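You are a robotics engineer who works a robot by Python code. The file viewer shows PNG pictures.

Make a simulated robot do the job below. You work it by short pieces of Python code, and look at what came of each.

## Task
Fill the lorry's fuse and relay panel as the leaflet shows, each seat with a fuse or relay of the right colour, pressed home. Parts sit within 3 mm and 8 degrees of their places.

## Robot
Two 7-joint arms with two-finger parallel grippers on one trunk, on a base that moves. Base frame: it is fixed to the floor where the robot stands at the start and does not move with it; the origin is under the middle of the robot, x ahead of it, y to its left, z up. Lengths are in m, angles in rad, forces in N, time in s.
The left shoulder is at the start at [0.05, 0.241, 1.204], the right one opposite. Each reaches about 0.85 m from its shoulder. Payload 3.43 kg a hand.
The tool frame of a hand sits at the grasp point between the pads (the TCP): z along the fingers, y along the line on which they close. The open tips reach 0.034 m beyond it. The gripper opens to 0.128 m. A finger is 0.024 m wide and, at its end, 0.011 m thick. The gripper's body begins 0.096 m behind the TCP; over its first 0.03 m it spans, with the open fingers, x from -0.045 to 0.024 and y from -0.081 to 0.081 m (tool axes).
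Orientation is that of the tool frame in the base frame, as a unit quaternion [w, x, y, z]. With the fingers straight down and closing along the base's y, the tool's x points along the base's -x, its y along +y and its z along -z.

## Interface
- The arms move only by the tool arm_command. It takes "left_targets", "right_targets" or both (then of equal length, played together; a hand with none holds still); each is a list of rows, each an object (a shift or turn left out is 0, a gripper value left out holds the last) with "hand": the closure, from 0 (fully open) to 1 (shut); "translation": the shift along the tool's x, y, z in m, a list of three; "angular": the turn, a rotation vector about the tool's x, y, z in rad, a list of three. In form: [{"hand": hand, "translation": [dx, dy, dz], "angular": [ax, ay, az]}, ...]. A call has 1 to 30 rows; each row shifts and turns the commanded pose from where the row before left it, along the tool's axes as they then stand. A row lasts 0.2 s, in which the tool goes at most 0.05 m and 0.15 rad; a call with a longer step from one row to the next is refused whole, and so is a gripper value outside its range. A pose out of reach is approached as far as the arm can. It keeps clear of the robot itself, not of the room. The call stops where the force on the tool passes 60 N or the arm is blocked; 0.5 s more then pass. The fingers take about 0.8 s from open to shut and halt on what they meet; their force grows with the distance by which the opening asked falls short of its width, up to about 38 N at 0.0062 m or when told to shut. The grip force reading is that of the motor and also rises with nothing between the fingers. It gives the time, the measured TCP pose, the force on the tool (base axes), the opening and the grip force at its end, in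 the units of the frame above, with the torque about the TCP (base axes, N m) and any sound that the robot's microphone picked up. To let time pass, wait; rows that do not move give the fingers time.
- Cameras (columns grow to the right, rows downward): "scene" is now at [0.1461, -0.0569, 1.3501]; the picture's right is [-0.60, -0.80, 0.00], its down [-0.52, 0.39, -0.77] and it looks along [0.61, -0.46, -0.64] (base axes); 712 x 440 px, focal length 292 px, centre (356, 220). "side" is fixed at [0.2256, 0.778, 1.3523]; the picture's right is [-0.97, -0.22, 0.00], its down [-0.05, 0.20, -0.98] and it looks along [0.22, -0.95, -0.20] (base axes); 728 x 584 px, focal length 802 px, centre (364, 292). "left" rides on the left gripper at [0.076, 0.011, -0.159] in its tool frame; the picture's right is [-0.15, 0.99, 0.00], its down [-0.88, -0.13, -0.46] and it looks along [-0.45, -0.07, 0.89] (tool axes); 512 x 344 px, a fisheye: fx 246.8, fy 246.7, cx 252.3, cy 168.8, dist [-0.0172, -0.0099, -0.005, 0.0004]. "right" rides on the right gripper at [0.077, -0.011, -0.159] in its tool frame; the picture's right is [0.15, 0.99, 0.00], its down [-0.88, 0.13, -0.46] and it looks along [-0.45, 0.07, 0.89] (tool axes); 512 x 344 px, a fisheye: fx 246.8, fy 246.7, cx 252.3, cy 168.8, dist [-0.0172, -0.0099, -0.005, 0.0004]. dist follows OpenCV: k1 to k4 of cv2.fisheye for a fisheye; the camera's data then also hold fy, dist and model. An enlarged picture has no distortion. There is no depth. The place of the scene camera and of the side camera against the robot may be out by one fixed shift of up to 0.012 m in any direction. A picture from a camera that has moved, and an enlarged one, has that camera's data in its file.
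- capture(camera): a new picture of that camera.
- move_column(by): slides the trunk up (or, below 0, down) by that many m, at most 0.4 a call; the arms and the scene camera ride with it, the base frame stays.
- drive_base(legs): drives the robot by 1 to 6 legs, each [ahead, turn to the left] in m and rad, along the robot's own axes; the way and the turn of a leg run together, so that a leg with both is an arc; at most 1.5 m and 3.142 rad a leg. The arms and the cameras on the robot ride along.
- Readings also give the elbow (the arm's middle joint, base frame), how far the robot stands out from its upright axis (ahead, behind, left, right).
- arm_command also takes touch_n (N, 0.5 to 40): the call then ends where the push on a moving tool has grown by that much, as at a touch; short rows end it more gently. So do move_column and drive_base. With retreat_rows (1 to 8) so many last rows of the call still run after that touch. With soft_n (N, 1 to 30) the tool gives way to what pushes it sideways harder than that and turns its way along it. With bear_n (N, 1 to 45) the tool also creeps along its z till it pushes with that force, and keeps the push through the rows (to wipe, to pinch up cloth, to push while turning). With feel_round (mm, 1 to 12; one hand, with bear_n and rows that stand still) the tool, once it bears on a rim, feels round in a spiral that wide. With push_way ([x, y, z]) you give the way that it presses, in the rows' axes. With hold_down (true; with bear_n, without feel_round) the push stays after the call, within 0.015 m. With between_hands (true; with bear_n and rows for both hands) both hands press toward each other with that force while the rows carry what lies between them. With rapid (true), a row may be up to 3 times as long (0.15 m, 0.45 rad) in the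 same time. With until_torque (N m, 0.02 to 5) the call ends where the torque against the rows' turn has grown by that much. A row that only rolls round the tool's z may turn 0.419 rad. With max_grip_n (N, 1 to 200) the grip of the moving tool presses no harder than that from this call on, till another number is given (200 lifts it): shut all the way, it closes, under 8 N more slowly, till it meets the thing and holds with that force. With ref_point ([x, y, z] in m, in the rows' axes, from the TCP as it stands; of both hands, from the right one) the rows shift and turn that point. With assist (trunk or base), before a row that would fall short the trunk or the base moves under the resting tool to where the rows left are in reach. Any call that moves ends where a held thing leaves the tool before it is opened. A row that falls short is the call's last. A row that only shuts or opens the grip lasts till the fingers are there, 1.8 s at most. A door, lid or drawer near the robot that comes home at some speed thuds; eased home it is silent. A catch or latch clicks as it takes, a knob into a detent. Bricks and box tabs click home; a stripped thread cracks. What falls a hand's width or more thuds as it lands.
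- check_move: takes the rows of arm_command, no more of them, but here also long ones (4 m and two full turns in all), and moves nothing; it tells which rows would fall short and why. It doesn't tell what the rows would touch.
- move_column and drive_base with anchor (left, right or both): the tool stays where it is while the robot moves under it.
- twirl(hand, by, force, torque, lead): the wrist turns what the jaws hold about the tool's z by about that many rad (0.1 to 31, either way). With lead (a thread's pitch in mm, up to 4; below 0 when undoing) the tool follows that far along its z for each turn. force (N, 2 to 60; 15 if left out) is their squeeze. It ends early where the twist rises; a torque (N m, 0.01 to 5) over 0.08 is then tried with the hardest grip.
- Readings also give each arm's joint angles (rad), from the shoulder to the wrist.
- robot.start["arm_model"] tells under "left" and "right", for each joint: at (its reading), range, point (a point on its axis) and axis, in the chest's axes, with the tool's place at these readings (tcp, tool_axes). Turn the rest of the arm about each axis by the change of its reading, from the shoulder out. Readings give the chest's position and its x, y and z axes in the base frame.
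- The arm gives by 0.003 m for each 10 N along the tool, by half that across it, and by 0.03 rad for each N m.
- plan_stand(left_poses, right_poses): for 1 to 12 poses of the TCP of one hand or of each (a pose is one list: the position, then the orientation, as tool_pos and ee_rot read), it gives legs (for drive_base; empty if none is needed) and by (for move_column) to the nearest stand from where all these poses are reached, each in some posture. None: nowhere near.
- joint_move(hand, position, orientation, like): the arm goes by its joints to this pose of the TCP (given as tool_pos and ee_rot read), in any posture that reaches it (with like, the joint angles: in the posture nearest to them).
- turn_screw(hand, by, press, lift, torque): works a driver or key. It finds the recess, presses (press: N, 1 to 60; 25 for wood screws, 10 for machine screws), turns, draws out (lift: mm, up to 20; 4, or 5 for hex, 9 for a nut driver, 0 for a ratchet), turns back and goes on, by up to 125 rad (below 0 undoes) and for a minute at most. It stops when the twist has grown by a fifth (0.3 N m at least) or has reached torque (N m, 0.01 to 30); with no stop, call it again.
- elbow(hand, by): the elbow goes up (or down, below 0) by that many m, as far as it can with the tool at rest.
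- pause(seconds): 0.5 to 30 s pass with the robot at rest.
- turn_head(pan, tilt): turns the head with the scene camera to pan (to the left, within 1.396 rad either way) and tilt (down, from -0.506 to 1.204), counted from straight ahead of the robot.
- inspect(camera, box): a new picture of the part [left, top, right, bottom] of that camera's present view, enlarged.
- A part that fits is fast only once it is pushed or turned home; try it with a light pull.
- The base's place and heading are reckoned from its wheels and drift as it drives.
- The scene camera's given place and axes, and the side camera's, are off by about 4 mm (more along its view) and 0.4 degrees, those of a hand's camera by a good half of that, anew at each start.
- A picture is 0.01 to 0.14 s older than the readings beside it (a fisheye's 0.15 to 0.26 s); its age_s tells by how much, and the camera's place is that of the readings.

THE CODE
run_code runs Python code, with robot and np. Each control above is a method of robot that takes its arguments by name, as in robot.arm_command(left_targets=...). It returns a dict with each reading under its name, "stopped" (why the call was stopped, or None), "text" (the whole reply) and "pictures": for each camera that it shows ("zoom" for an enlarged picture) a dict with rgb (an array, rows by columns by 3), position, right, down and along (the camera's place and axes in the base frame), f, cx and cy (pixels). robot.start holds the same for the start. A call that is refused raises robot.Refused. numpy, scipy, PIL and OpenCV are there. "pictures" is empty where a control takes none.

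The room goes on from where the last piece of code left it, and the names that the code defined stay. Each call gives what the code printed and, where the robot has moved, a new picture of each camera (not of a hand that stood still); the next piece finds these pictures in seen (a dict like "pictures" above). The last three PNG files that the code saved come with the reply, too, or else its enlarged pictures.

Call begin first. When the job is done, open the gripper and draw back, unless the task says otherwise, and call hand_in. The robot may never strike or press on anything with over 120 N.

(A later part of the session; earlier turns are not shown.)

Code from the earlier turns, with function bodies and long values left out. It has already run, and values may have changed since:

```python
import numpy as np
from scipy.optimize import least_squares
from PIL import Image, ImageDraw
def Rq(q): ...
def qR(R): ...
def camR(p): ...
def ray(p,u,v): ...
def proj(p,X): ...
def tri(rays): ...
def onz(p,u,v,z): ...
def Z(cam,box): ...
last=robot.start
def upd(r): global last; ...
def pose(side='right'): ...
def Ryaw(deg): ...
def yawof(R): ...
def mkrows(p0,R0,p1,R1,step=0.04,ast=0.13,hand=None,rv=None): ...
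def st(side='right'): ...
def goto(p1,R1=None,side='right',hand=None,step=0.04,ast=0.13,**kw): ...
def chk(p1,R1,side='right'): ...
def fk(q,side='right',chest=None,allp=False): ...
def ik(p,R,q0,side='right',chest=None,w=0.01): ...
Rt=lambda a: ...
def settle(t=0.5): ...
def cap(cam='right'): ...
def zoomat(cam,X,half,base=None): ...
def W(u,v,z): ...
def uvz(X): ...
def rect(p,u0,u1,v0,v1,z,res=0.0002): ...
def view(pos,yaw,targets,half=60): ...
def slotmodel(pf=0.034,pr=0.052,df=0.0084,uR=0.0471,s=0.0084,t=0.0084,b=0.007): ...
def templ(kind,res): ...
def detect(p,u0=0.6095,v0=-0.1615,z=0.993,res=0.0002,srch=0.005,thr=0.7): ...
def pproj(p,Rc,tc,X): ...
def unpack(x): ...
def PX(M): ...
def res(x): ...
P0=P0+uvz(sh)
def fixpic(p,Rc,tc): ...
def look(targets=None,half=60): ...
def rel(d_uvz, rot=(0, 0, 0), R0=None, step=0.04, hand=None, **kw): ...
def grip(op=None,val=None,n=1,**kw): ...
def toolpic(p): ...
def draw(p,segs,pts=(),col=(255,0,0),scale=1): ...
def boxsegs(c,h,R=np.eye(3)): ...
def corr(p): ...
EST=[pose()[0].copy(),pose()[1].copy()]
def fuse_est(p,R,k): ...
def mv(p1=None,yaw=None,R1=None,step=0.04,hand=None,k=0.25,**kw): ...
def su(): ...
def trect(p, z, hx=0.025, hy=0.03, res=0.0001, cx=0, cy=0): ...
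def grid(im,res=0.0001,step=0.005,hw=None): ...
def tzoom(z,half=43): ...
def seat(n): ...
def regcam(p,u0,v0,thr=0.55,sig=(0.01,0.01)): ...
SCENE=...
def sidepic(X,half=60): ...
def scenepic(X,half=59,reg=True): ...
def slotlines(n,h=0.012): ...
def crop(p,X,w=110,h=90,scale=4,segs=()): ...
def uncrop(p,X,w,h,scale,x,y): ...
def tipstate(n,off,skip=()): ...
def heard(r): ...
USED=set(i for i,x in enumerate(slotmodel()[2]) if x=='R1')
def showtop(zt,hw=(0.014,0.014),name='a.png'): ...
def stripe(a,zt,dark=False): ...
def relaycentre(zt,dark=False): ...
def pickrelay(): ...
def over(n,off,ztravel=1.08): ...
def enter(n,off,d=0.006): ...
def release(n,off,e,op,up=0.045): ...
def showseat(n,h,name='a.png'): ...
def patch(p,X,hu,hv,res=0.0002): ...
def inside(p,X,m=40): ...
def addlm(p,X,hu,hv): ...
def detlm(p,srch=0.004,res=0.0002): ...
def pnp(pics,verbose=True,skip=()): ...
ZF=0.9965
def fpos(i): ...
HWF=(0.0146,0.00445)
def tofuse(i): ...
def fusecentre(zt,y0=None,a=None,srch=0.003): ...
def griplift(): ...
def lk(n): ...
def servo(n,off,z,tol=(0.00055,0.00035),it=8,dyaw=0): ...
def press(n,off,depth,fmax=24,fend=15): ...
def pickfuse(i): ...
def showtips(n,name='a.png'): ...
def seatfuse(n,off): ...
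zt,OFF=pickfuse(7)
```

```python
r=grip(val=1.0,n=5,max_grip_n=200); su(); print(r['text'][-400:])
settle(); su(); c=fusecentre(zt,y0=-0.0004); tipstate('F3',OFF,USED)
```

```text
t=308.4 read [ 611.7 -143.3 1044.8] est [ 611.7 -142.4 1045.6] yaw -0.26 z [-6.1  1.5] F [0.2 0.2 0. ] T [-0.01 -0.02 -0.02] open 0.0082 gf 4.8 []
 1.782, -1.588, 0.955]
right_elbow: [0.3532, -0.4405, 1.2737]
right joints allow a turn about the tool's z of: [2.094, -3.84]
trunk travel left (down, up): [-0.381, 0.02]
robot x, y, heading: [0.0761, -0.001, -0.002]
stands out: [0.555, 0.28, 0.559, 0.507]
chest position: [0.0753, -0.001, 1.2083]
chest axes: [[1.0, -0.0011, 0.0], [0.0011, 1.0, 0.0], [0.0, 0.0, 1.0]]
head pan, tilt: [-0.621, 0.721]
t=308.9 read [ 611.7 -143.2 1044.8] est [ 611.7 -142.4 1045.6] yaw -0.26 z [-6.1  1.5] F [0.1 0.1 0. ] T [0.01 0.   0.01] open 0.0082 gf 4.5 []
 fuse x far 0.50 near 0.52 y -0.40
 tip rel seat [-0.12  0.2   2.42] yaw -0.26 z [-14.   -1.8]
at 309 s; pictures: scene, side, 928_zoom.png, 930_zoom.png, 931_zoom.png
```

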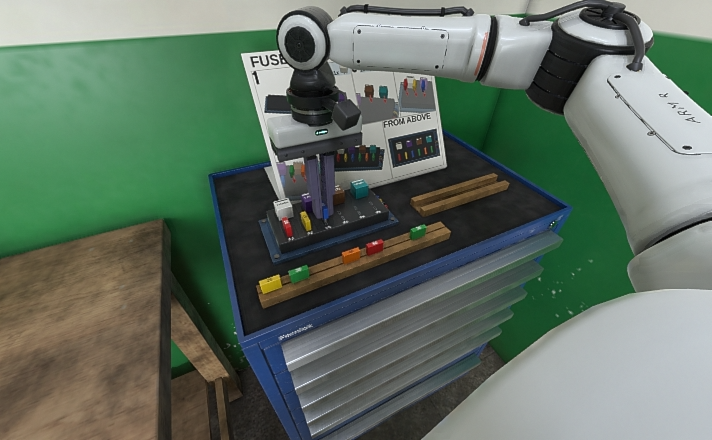

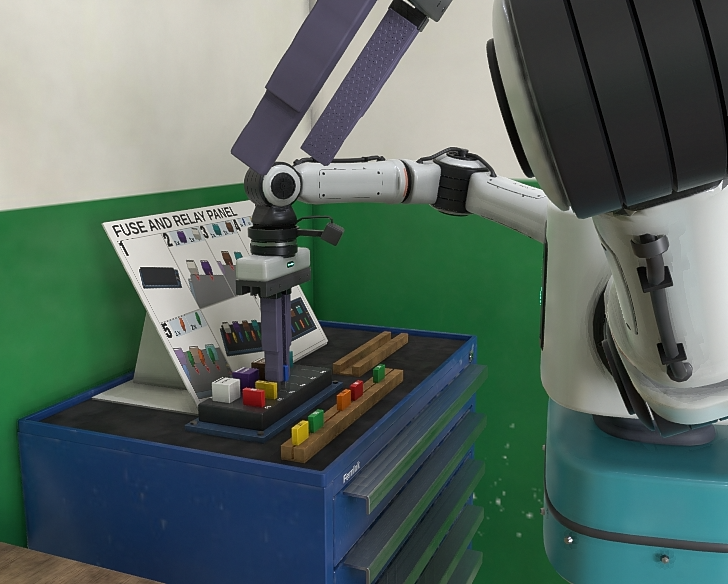

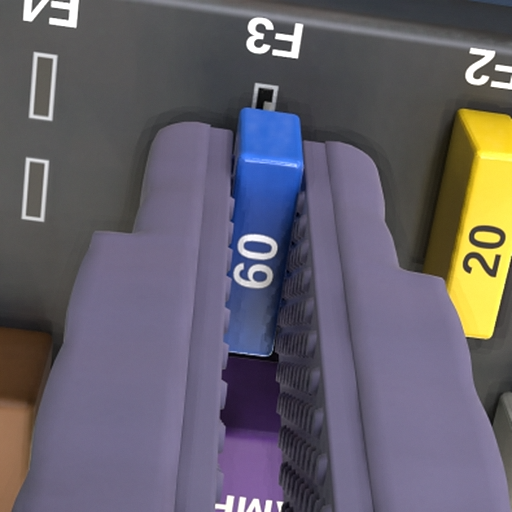

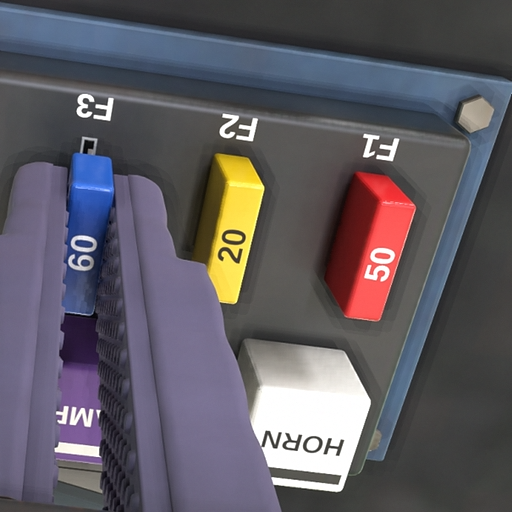

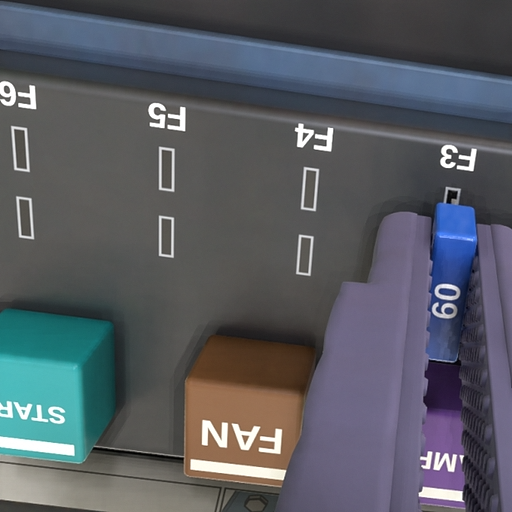

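```python
e=enter('F3',OFF,0.0062); c=fusecentre(zt,y0=-0.0004); b,c=showtips('F3','a.png')
```

```text
t=311.1 read [ 612.  -143.9 1039.9] est [ 611.7 -142.4 1039.4] yaw -0.26 z [-4.  -0.3] F [-0.3 -0.4  2. ] T [-0.01 -0.    0.02] open 0.0082 gf 4.5 []
 tip rel seat [-0.29 -0.05 -2.73] yaw -0.25 z [-14.8  -4.5]
 fuse x far 0.50 near 0.52 y -0.40
reg n 6 rms 0.28 [-0.0005  0.0008  0.0043  0.0004  0.0002 -0.0024]
at 311 s; pictures: scene, right, side, a.png
```

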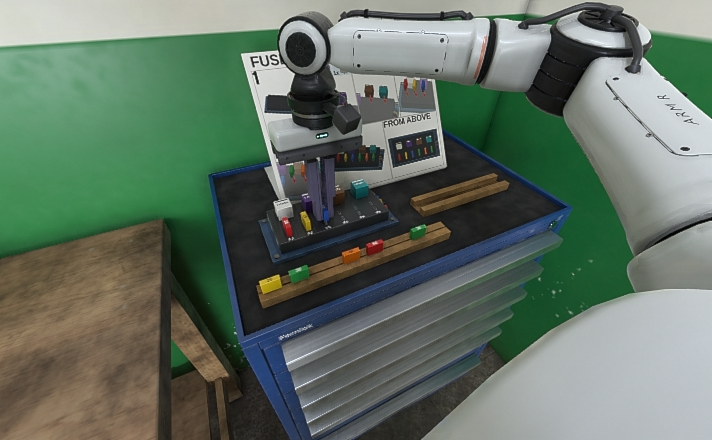

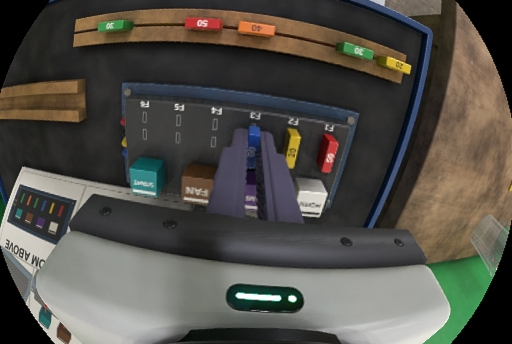

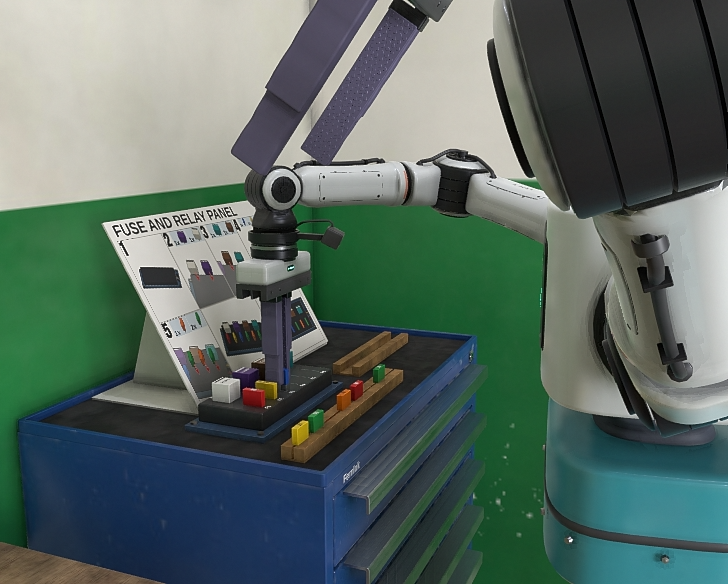

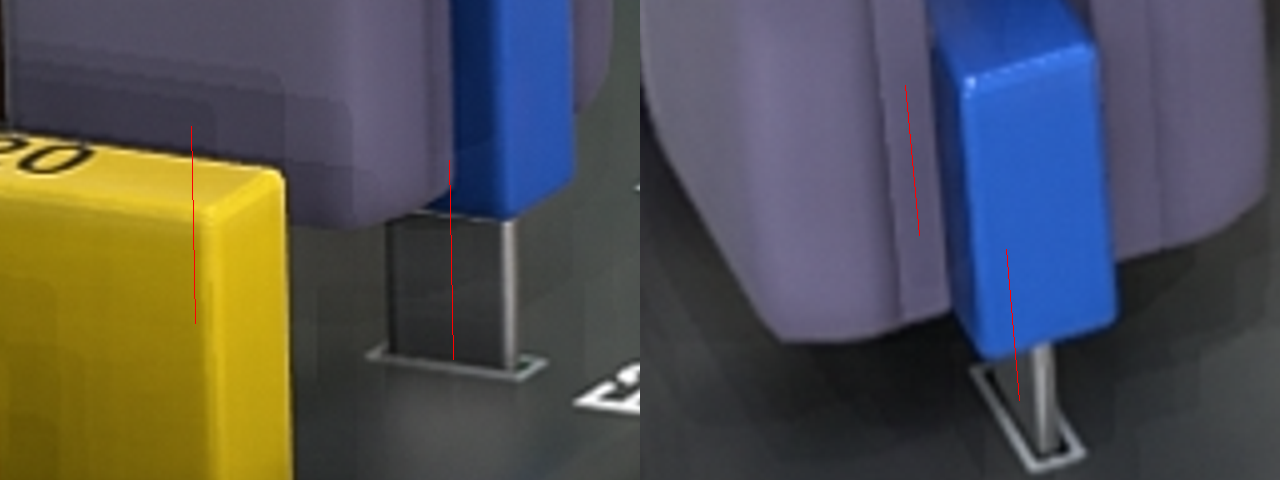

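```python
mv(EST[0]+[0,0,-0.002],k=0,step=0.001); settle(); su(); tipstate('F3',OFF,USED); c=fusecentre(zt,y0=-0.0004)
grip(0.012,max_grip_n=200); su()
grip(val=1.0); settle(); su()
a=showtop(zt,HWF,'b.png'); c=fusecentre(zt,y0=-0.0004,a=a); tipstate('F3',OFF,USED); b,c=showtips('F3','a.png')
```

```text
t=312.4 read [ 611.3 -142.1 1039.7] est [ 611.7 -142.4 1037.4] yaw -0.26 z [-4.  -0.3] F [-0.8 -0.9  3.7] T [-0.01 -0.02  0.03] open 0.0082 gf 5.1 []
 tip rel seat [-0.35 -0.04 -3.9 ] yaw -0.26 z [-14.1  -5.4]
 fuse x far 0.50 near 0.52 y -0.40
t=313.0 read [ 612.2 -142.3 1036.3] est [ 611.7 -142.4 1037.4] yaw -0.26 z [-4.  -0.3] F [0.  0.3 0.6] T [-0.02 -0.    0.01] open 0.0125 gf 0.0 []
t=314.0 read [ 612.4 -142.1 1036.3] est [ 611.7 -142.4 1037.4] yaw -0.26 z [-4.  -0.3] F [ 0.2 -2.1  0.8] T [-0.05 -0.01  0.04] open 0.0079 gf 38.0 []
 fuse x far -0.20 near 0.18 y -0.40
 tip rel seat [-0.08 -0.01 -6.27] yaw -0.21 z [-14.   -3.2]
reg n 6 rms 0.28 [-0.0004  0.0007  0.0041  0.0005  0.0001 -0.0024]
at 314 s; pictures: scene, right, side, b.png, a.png
```

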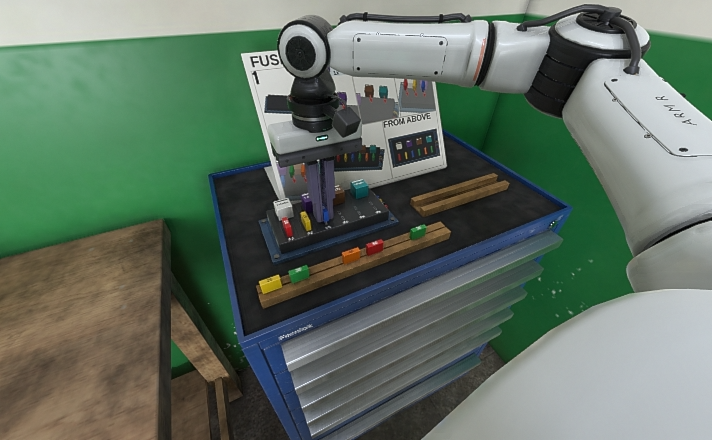

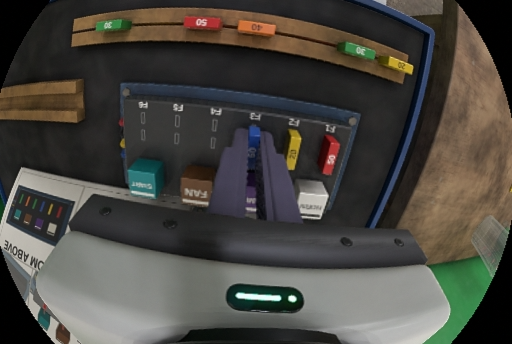

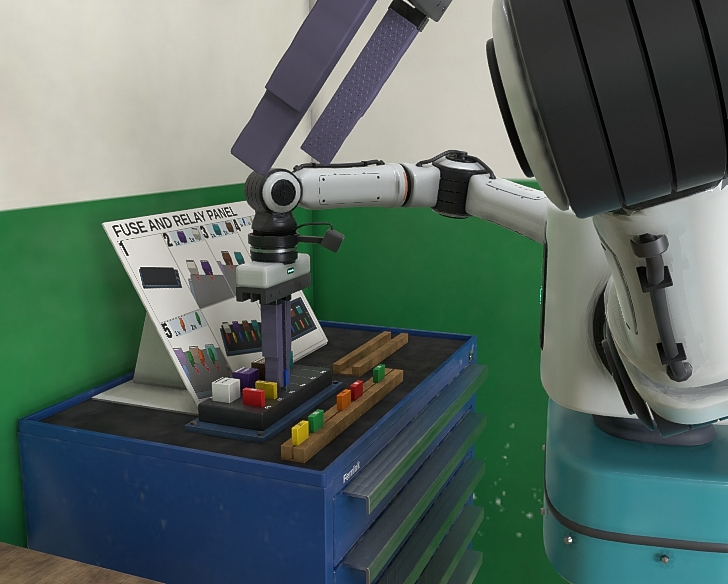

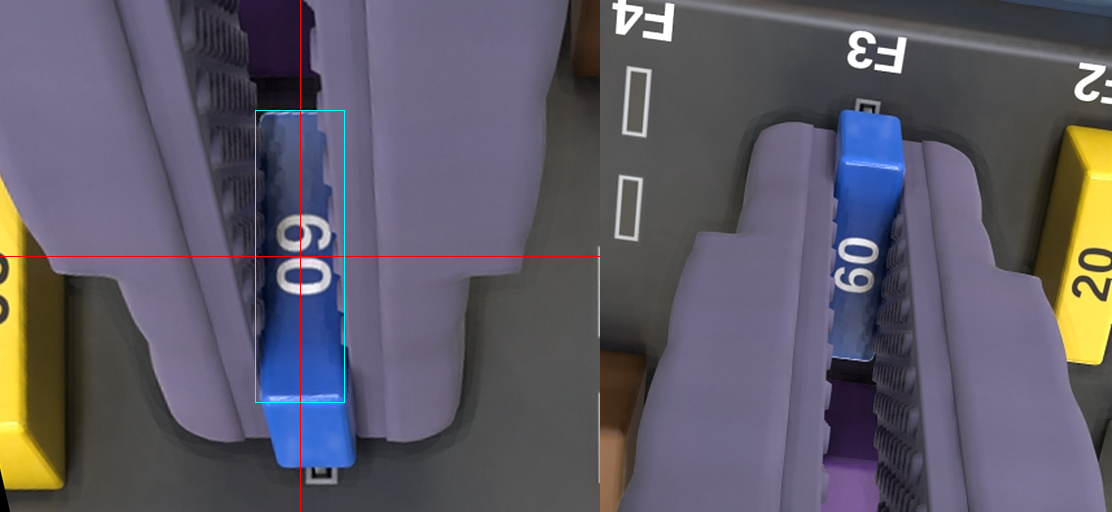

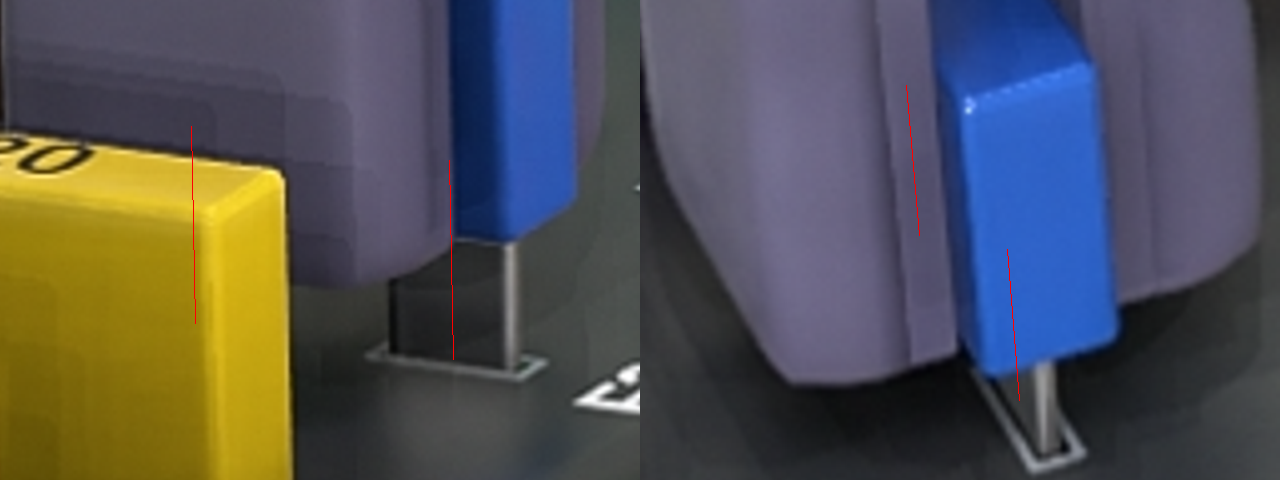

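```python
OFF=OFF-[0,0,0.0023]
snap,e=press('F3',OFF,0.0127)
if snap and e[2]<-0.0115: release('F3',OFF,e,0.017)
# the trunk has risen a little: register the scene camera anew
def scenepic(X,half=59,reg=True):
    base=cap('scene'); t=np.array(base['position'])+DSC; q0=fixpic(base,camR(SCENE),t)
    q=fixpic(zoomat('scene',X,half,q0),camR(SCENE),t)
    if reg:
        try:
            o=[(X_,px) for X_,px,off in detlm(q)]
            def f(x): return np.r_[np.ravel([pproj(q,camR(q),t+x,X_)[0]-px for X_,px in o]),x/0.002*0.3]
            s=least_squares(f,np.zeros(3),loss='soft_l1',f_scale=0.5,x_scale=0.001); q=fixpic(q,camR(q),t+s.x); print('scene reg',len(o),s.x)
        except Exception as e: print('reg failed',e)
    return q
DSC=np.array([-0.0043,0.0001,-0.0073])
showseat('F3',(0.0146,0.00445,0.0105))
```

```text
F [-0.3 -1.7  4. ] [] tip rel seat [-0.01  0.02 -4.03] yaw -0.23 z [-12.4  -4.3]
F [-0.3 -1.3  4.9] [] tip rel seat [ 0.08 -0.07 -6.7 ] yaw -0.21 z [-13.1  -4.8]
F [-1.  -1.7  7.8] [] tip rel seat [ 0.18 -0.08 -7.63] yaw -0.21 z [-11.9  -4.6]
F [-1.8 -1.9 10.9] [] tip rel seat [ 0.27 -0.07 -8.59] yaw -0.22 z [-11.1  -5.1]
F [-1.4 -2.6 11.1] ['heard: snap'] tip rel seat [  0.22  -0.06 -12.26] yaw -0.18 z [-11.1  -3. ]
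F [-1.5 -3.3 16.4] [] tip rel seat [  0.24  -0.06 -12.39] yaw -0.20 z [-10.1  -1.8]
t=322.9 read [ 611.8 -142.5 1028.3] est [ 611.7 -142.4 1026.9] yaw -0.14 z [-2.  -0.2] F [-1.6 -2.5  1.6] T [ 0.01 -0.07 -0.01] open 0.0079 gf 38.6 []
t=325.8 read [ 613.6 -141.4 1071.7] est [ 612.2 -142.1 1072. ] yaw -0.14 z [-2.  -0.2] F [ 1.  -1.1 -1. ] T [-0.03 -0.01  0.01] open 0.0164 gf 0.0 []
[]
scene reg 7 [-0.      0.0001  0.0001]
at 326 s; pictures: scene, right, side, a.png
```

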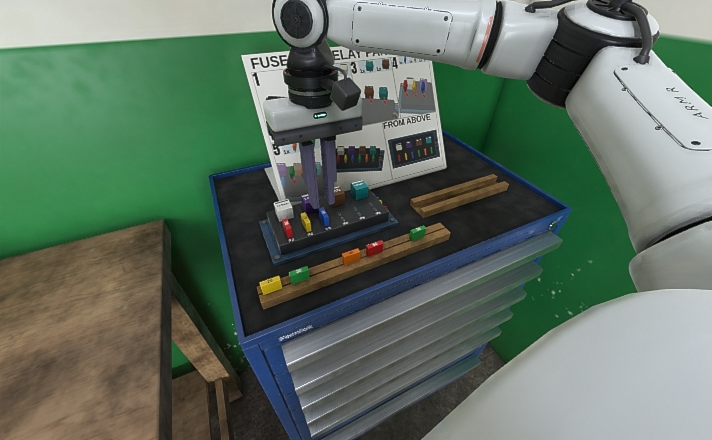

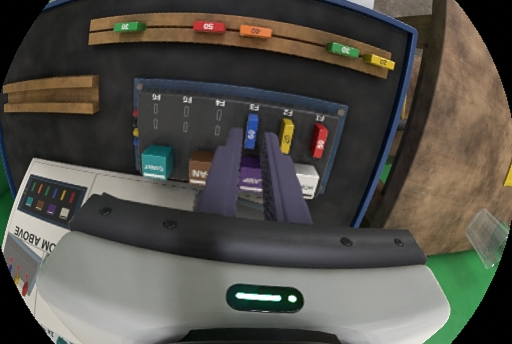

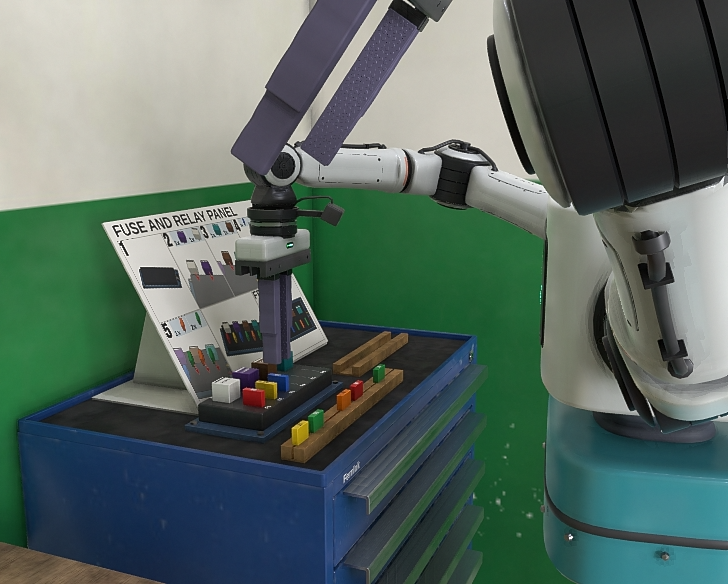

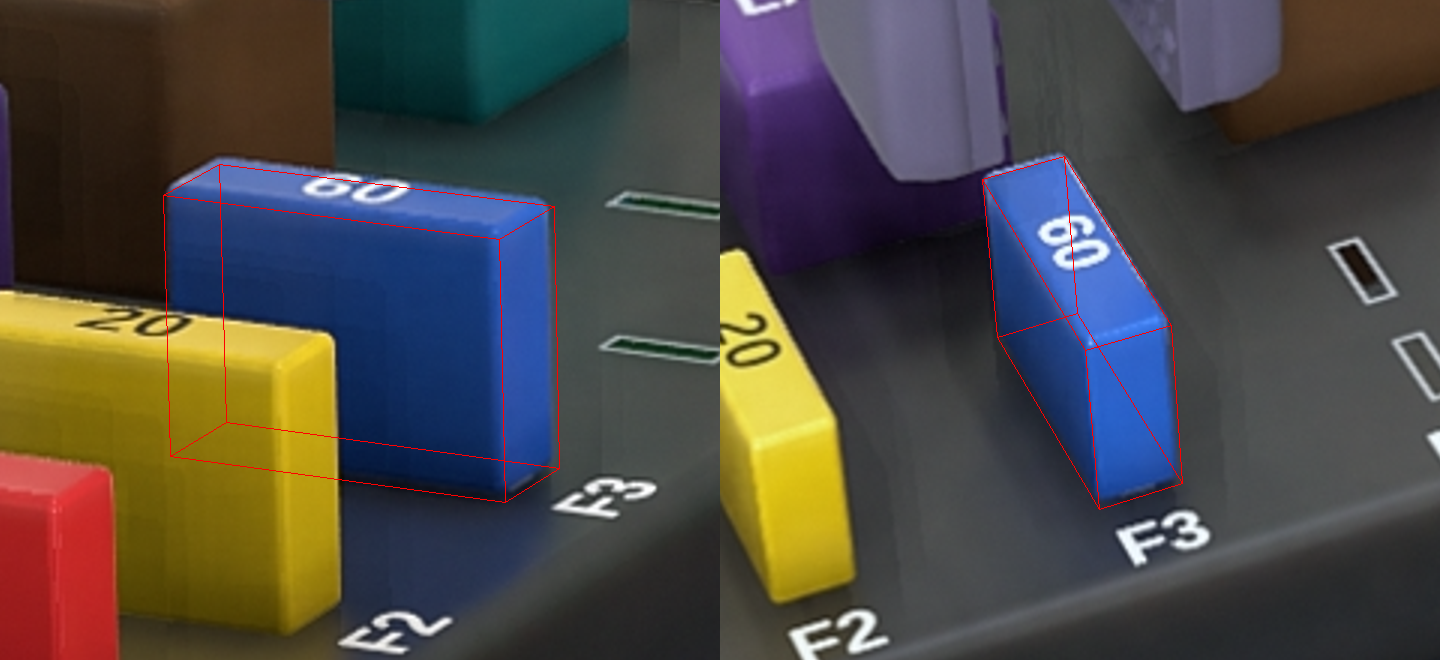

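```python
def toppress(n,h,F=20):
    s=seat(n)+[0,0.0005]
    mv(W(*s,1.075),yaw=0); grip(val=1.0,max_grip_n=200)
    mv(W(*s,P0[2]+h+0.034+0.004),yaw=0,step=0.01,touch_n=4); settle(); su()
    off=np.array([0,-0.00055,0.034]); tipstate(n,off,USED)
    for i in range(10):
        r=mv(EST[0]+[0,0,-0.003],k=0,step=0.001); hh=heard(r); r=settle(); hh+=heard(r); f=uvz(last['right_wrist_force'])
        print('F',f.round(1),hh,end=''); e=tipstate(n,off,USED)
        if f[2]>F or e[2]<h-0.005: break
    mv(W(*s,1.075),step=0.01); settle(); su()
toppress('F3',0.021,19); showseat('F3',(0.0146,0.00445,0.0105))
```

```text
t=329.0 read [ 612.5 -142.7 1050.2] est [ 612.1 -142.7 1050.1] yaw -0.14 z [-2.  -0.2] F [ 0.5 -0.7  1.7] T [-0.    0.03  0.  ] open 0.0 gf 28.9 []
 tip rel seat [ 0.45 -0.04 24.96] yaw -0.18 z [-10.9  -5.7]
F [ 0.9 -0.5  5.4] [] tip rel seat [ 0.61 -0.04 24.9 ] yaw -0.19 z [-9.9 -5. ]
F [-1.7 -1.8 11.1] [] tip rel seat [ 0.45  0.06 24.53] yaw -0.19 z [-6.2 -3.3]
F [-1.1 -2.1 16.5] [] tip rel seat [ 0.42  0.18 24.45] yaw -0.19 z [-5.  -2.9]
F [-2.7 -1.7 21.2] [] tip rel seat [ 0.49  0.15 24.41] yaw -0.18 z [-6.9 -2.2]
t=335.5 read [ 612.9 -142.  1077.1] est [ 612.2 -142.5 1075.6] yaw -0.26 z [-1.8 -2.2] F [ 0.6 -0.3  0. ] T [-0.01  0.03  0.03] open 0.0 gf 29.8 []
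scene reg 10 [ 0.0004 -0.0003 -0.0003]
at 335 s; pictures: scene, right, side, a.png
```

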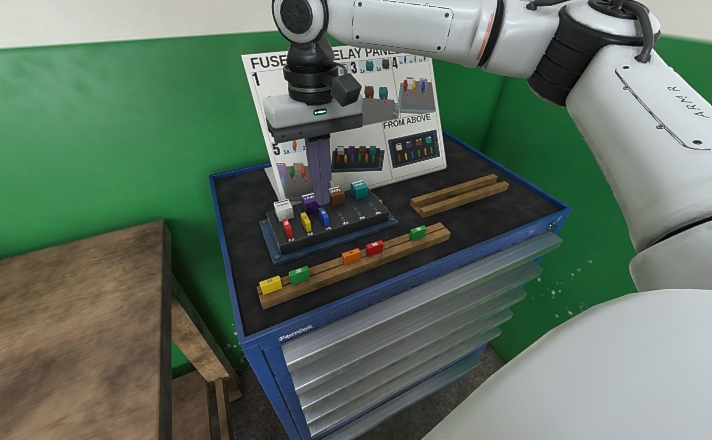

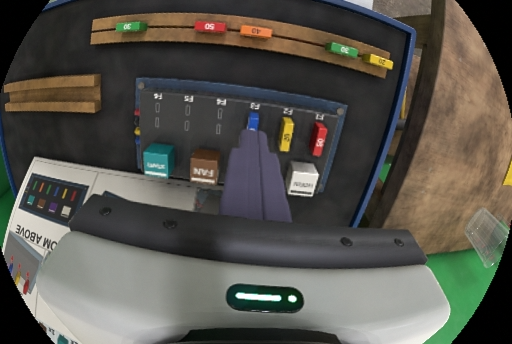

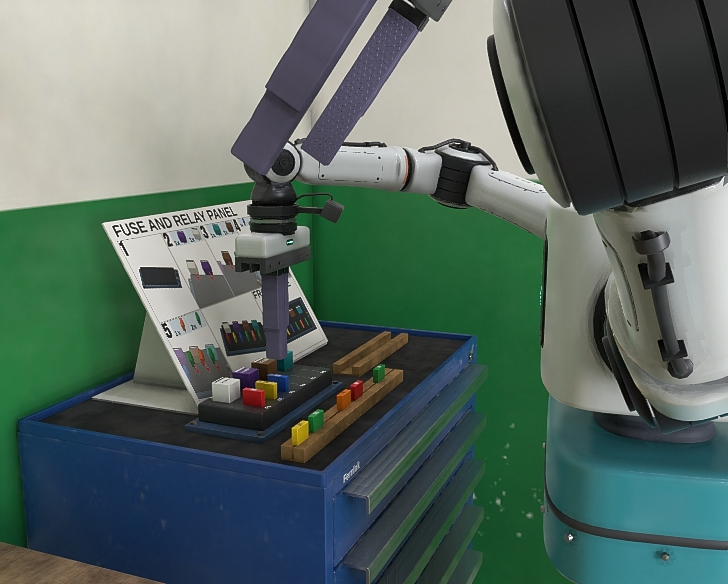

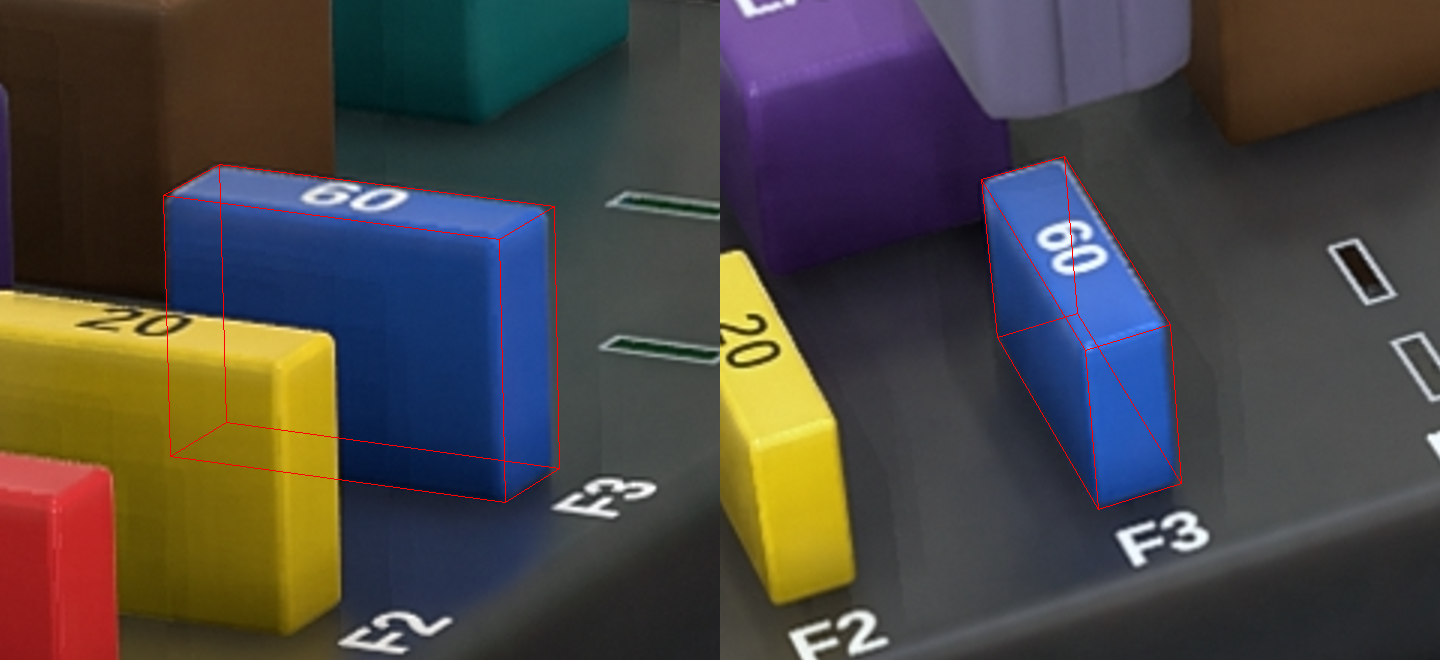

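```python
def griplift():
    zt=EST[0][2]-ZF
    grip(val=1.0,max_grip_n=200); settle(); su()
    assert last['right_gripper_force']>20
    r=mv(EST[0]+[0,0,0.02],step=0.004,touch_n=6); su()
    assert not r['stopped']
    mv(np.r_[EST[0][:2],1.084],step=0.02); settle(); su()
    return zt
def pickfuse(i):
    tofuse(i); c=fusecentre(EST[0][2]-ZF)
    assert np.abs(c).max()<0.0028
    p=EST[0]+EST[1]@np.r_[c-[0.0,-0.0004],0]; p[2]=1.0158
    r=mv(p,step=0.01,touch_n=5,k=0.2); settle(); su(); assert not r['stopped']
    c=fusecentre(EST[0][2]-ZF)
    if abs(c[0])>0.001 or abs(c[1]+0.0004)>0.0006:
        assert np.abs(c).max()<0.0028
        mv(EST[0]+EST[1]@np.r_[c-[0.0,-0.0004],0],k=0); settle(); c=fusecentre(EST[0][2]-ZF)
    zt=griplift(); a=showtop(zt,HWF,'b.png'); c=fusecentre(zt,y0=-0.0004,a=a)
    assert 0.005<last['right_opening']<0.01
    off=np.array([c[0],-0.00055,zt+0.0216+0.0127]); print(off); return zt,off
def fpos(i): return np.array([0.5158,-0.0205-0.044*i])
zt,OFF=pickfuse(1)
over('F4',OFF,1.084); servo('F4',OFF,0.0025); b,c=showtips('F4','a.png')
```

```text
t=339.8 read [ 515.3  -65.7 1039.3] est [ 515.7  -64.7 1039.9] yaw 90.01 z [2.8 0.2] F [ 0.2 -0.1  0.3] T [-0.02  0.03  0.  ] open 0.0221 gf 0.0 []
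[1.78, 0.684, -1.599, 1.888, 1.756, -1.62, -0.201]
 fuse x far -0.90 near -0.84 y 0.30
t=341.6 read [ 514.6  -65.  1015.9] est [ 514.9  -64.  1015.8] yaw 90.01 z [2.8 0.2] F [ 0.7 -0.1  0.1] T [ 0.   -0.01  0.02] open 0.0221 gf 0.0 []
 fuse x far 0.00 near 0.02 y -1.60
 fuse x far -0.60 near -0.42 y 0.30
t=343.9 read [ 514.8  -65.1 1015.4] est [ 516.1  -64.1 1015.8] yaw 90.01 z [2.8 0.2] F [ 0.1 -0.9  1.4] T [0.03 0.01 0.  ] open 0.0076 gf 37.7 []
t=345.4 read [ 516.1  -62.8 1033.8] est [ 516.1  -63.7 1035.3] yaw 90.01 z [2.8 0.2] F [-0.3  0.   0. ] T [-0.01  0.02  0.  ] open 0.0076 gf 38.5 []
t=347.0 read [ 516.5  -64.5 1084.7] est [ 516.2  -63.9 1084.2] yaw 90.01 z [2.8 0.2] F [-0.1 -0.9  0.6] T [ 0.02 -0.02  0.02] open 0.0076 gf 38.1 []
 fuse x far 0.20 near 0.04 y -0.40
[ 0.0001 -0.0006  0.0536]
t=352.1 read [ 611.7 -177.5 1052.2] est [ 612.  -176.9 1053.1] yaw 0.10 z [-6.1  1.5] F [-0.4  1.  -0.6] T [ 0.03 -0.    0.  ] open 0.0076 gf 37.3 []
 err uvz [-0.81  0.35 -5.85] yaw err -0.8 mrad
 err uvz [-0.34 -0.19 -0.06] yaw err -0.7 mrad
scene reg 8 [ 0.0003 -0.0002 -0.0002]
at 353 s; pictures: scene, right, side, b.png, a.png
```

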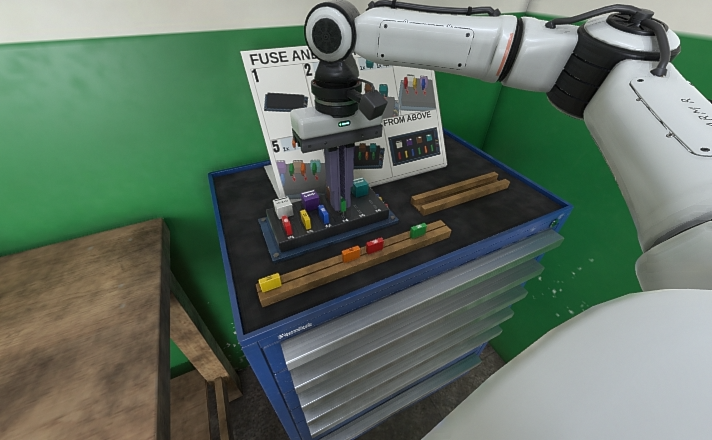

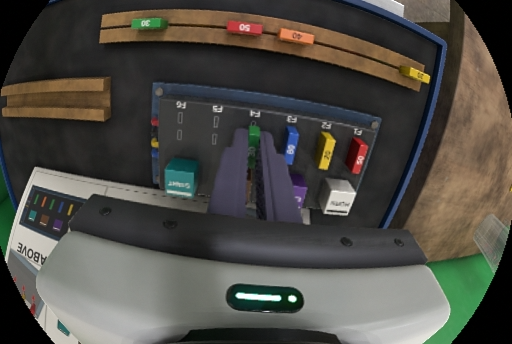

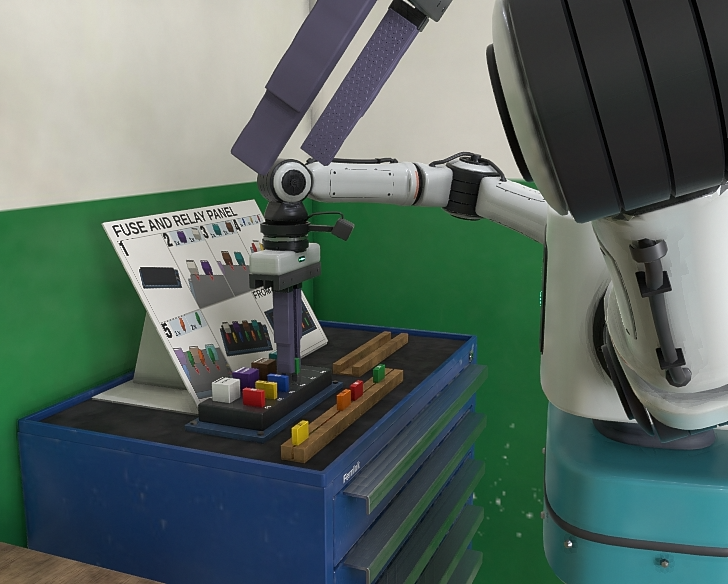

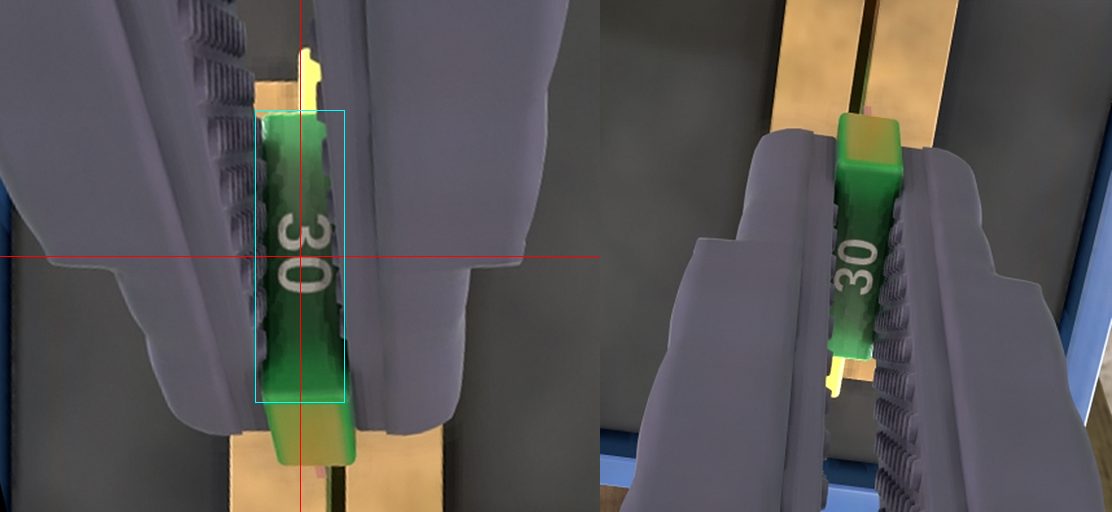

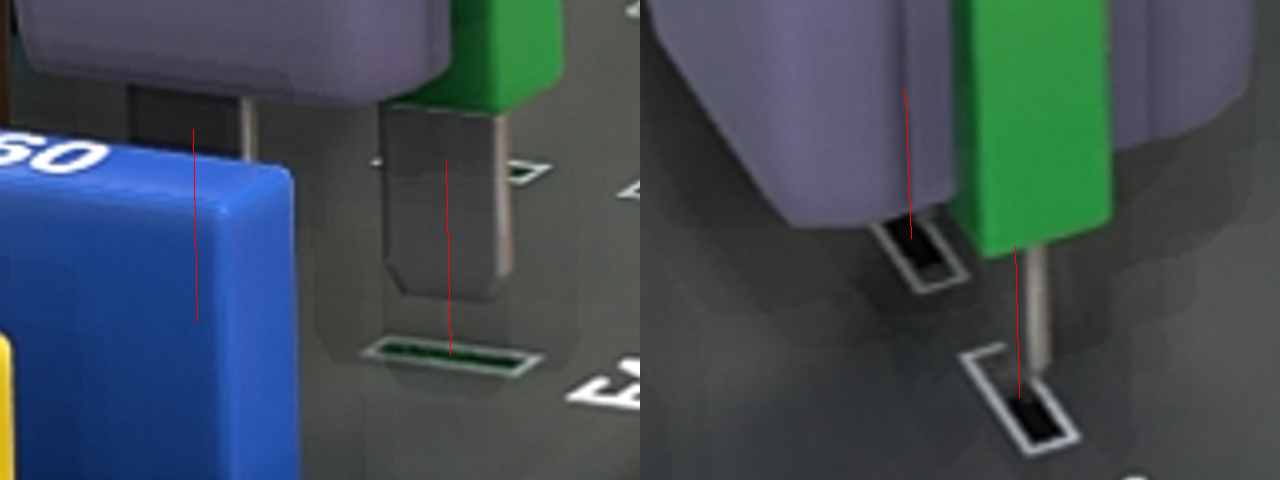

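```python
OFF=OFF-[0,0,0.001]
mv(EST[0]+[0,0,-0.001],k=0)
seatfuse('F4',OFF)
```

```text
t=356.2 read [ 612.3 -176.3 1042.4] est [ 611.2 -176.5 1040.3] yaw -0.02 z [-6.1  1.5] F [0.5 0.3 1.3] T [ 0.   -0.01  0.  ] open 0.0076 gf 38.6 []
 tip rel seat [ 0.35 -0.1  -2.91] yaw 0.00 z [-15.   -0.6]
F [ 1.  -0.1  4.1] [] tip rel seat [ 0.21 -0.13 -4.42] yaw 0.04 z [-16.   2.]
F [ 0.7 -0.6  5.9] [] tip rel seat [ 0.04 -0.11 -6.63] yaw 0.01 z [-15.5   2.1]
F [ 1.8 -2.7  8.4] [] tip rel seat [ 0.08 -0.08 -7.78] yaw -0.03 z [-9.5 -2.3]
F [-0.6 -1.1 12.5] [] tip rel seat [ 0.11 -0.08 -8.86] yaw -0.01 z [-11.6  -0.2]
F [-1.  -2.4 11.1] ['heard: snap'] tip rel seat [  0.22  -0.04 -12.97] yaw -0.01 z [-11.1  -0.8]
F [-0.8 -2.3 15.3] [] tip rel seat [  0.16  -0.06 -12.94] yaw 0.02 z [-10.3   0.8]
t=365.2 read [ 611.3 -177.  1030.5] est [ 611.2 -176.5 1029.6] yaw -0.02 z [-0.2  2. ] F [ 1.6 -0.9  2.2] T [-0.06 -0.17 -0.03] open 0.0076 gf 37.9 []
t=368.1 read [ 611.1 -176.8 1074.6] est [ 611.1 -176.6 1074.6] yaw -0.02 z [-0.2  2. ] F [-0.3  0.4  0.3] T [ 0.01  0.   -0.01] open 0.0166 gf 0.1 []
[]
scene reg 8 [ 0.0003 -0.0002 -0.0002]
at 368 s; pictures: scene, right, side, a.png
```

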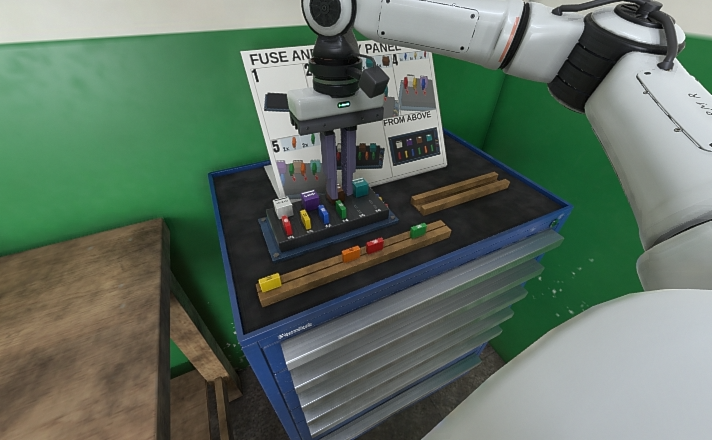

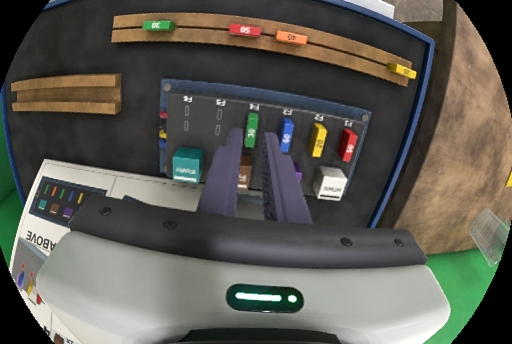

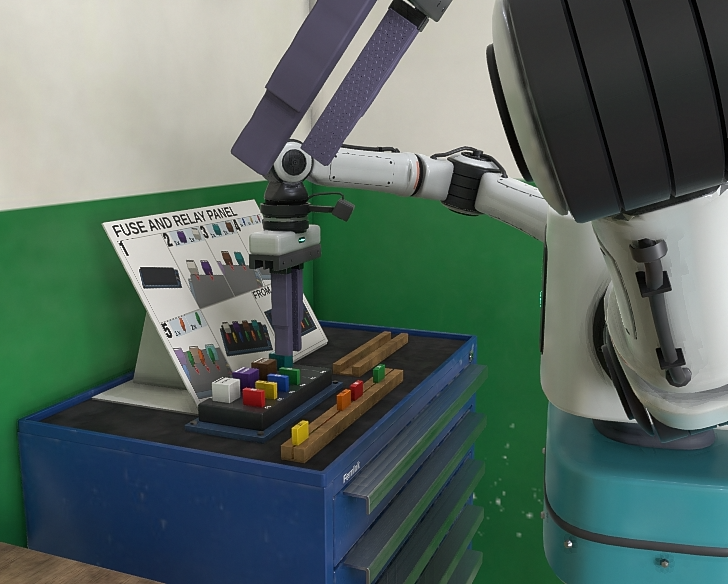

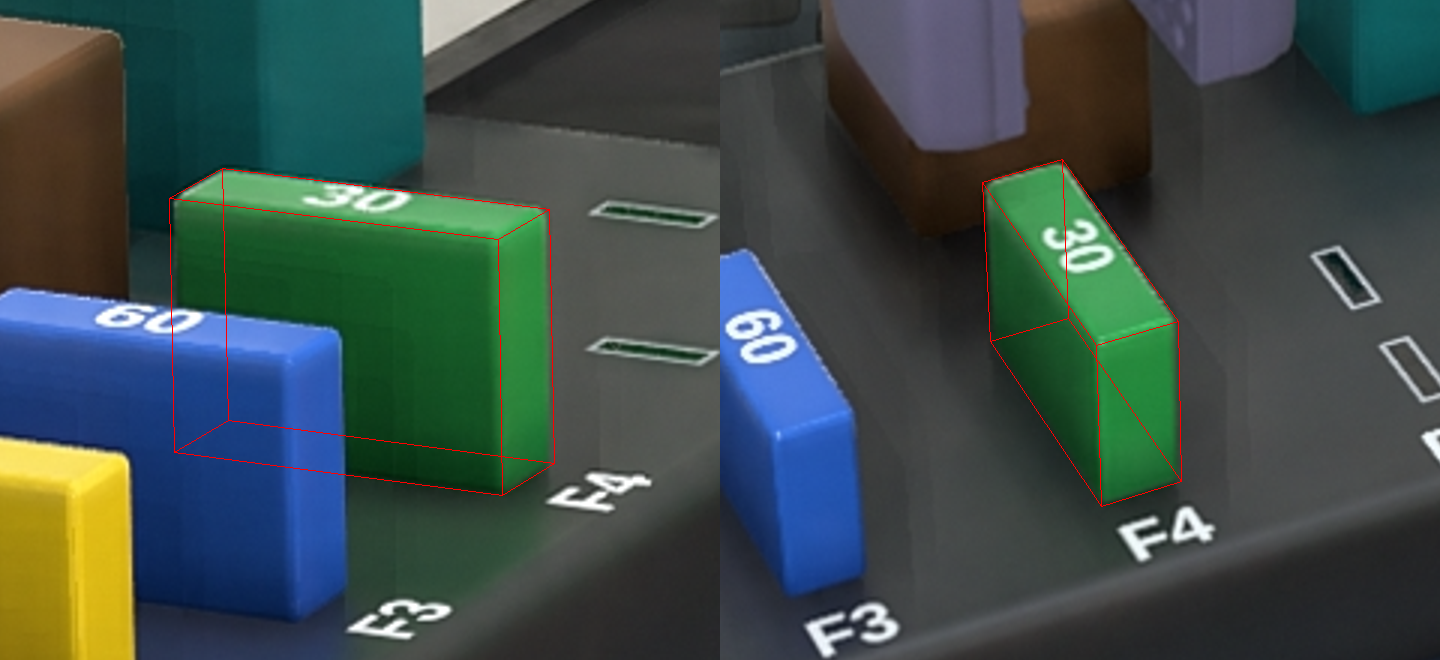

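```python
zt,OFF=pickfuse(3); OFF=OFF-[0,0,0.0003]
over('F5',OFF,1.084); servo('F5',OFF,0.0025); b,c=showtips('F5','a.png')
```

```text
t=372.4 read [ 515.7 -152.7 1039. ] est [ 515.7 -152.6 1039.7] yaw 90.09 z [0. 0.] F [-0.4  0.   0.4] T [-0.03  0.   -0.01] open 0.0213 gf 0.1 []
[1.801, 0.956, -1.616, 1.995, 1.749, -1.646, -0.367]
 fuse x far 0.20 near 0.14 y -0.20
t=374.2 read [ 514.8 -152.  1015.9] est [ 515.4 -152.6 1015.8] yaw 90.09 z [0. 0.] F [ 0.6  0.2 -0.8] T [ 0.03  0.02 -0.01] open 0.0213 gf 0.0 []
 fuse x far 0.20 near 0.14 y -0.20
t=375.6 read [ 514.8 -152.  1015.9] est [ 515.4 -152.6 1015.8] yaw 90.09 z [0. 0.] F [ 0.  -0.6 -1. ] T [ 0.01 -0.02 -0.02] open 0.0076 gf 38.2 []
t=377.2 read [ 515.4 -152.3 1034.5] est [ 515.4 -152.5 1035.4] yaw 90.09 z [0. 0.] F [ 0.6 -0.1 -0.1] T [ 0.02  0.04 -0.01] open 0.0076 gf 37.7 []
t=378.8 read [ 515.6 -152.2 1084.5] est [ 515.5 -152.5 1084.2] yaw 90.09 z [0. 0.] F [ 0.3  0.7 -0.6] T [-0.01 -0.    0.04] open 0.0076 gf 38.0 []
 fuse x far 0.10 near 0.12 y -0.40
[ 0.0001 -0.0006  0.0536]
t=384.0 read [ 612.8 -210.8 1053.5] est [ 612.2 -210.7 1053.3] yaw 0.21 z [2.  0.2] F [0.3 0.4 0.4] T [-0.01 -0.01 -0.04] open 0.0076 gf 38.2 []
 err uvz [-0.86  0.09 -6.36] yaw err -1.9 mrad
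 err uvz [ 0.67  0.38 -0.56] yaw err -1.9 mrad
 err uvz [ 0.2  -0.59 -0.48] yaw err -2.1 mrad
 err uvz [0.01 0.15 0.07] yaw err -1.7 mrad
scene reg 7 [ 0.0003 -0.0001 -0.0001]
at 387 s; pictures: scene, right, side, b.png, a.png
```

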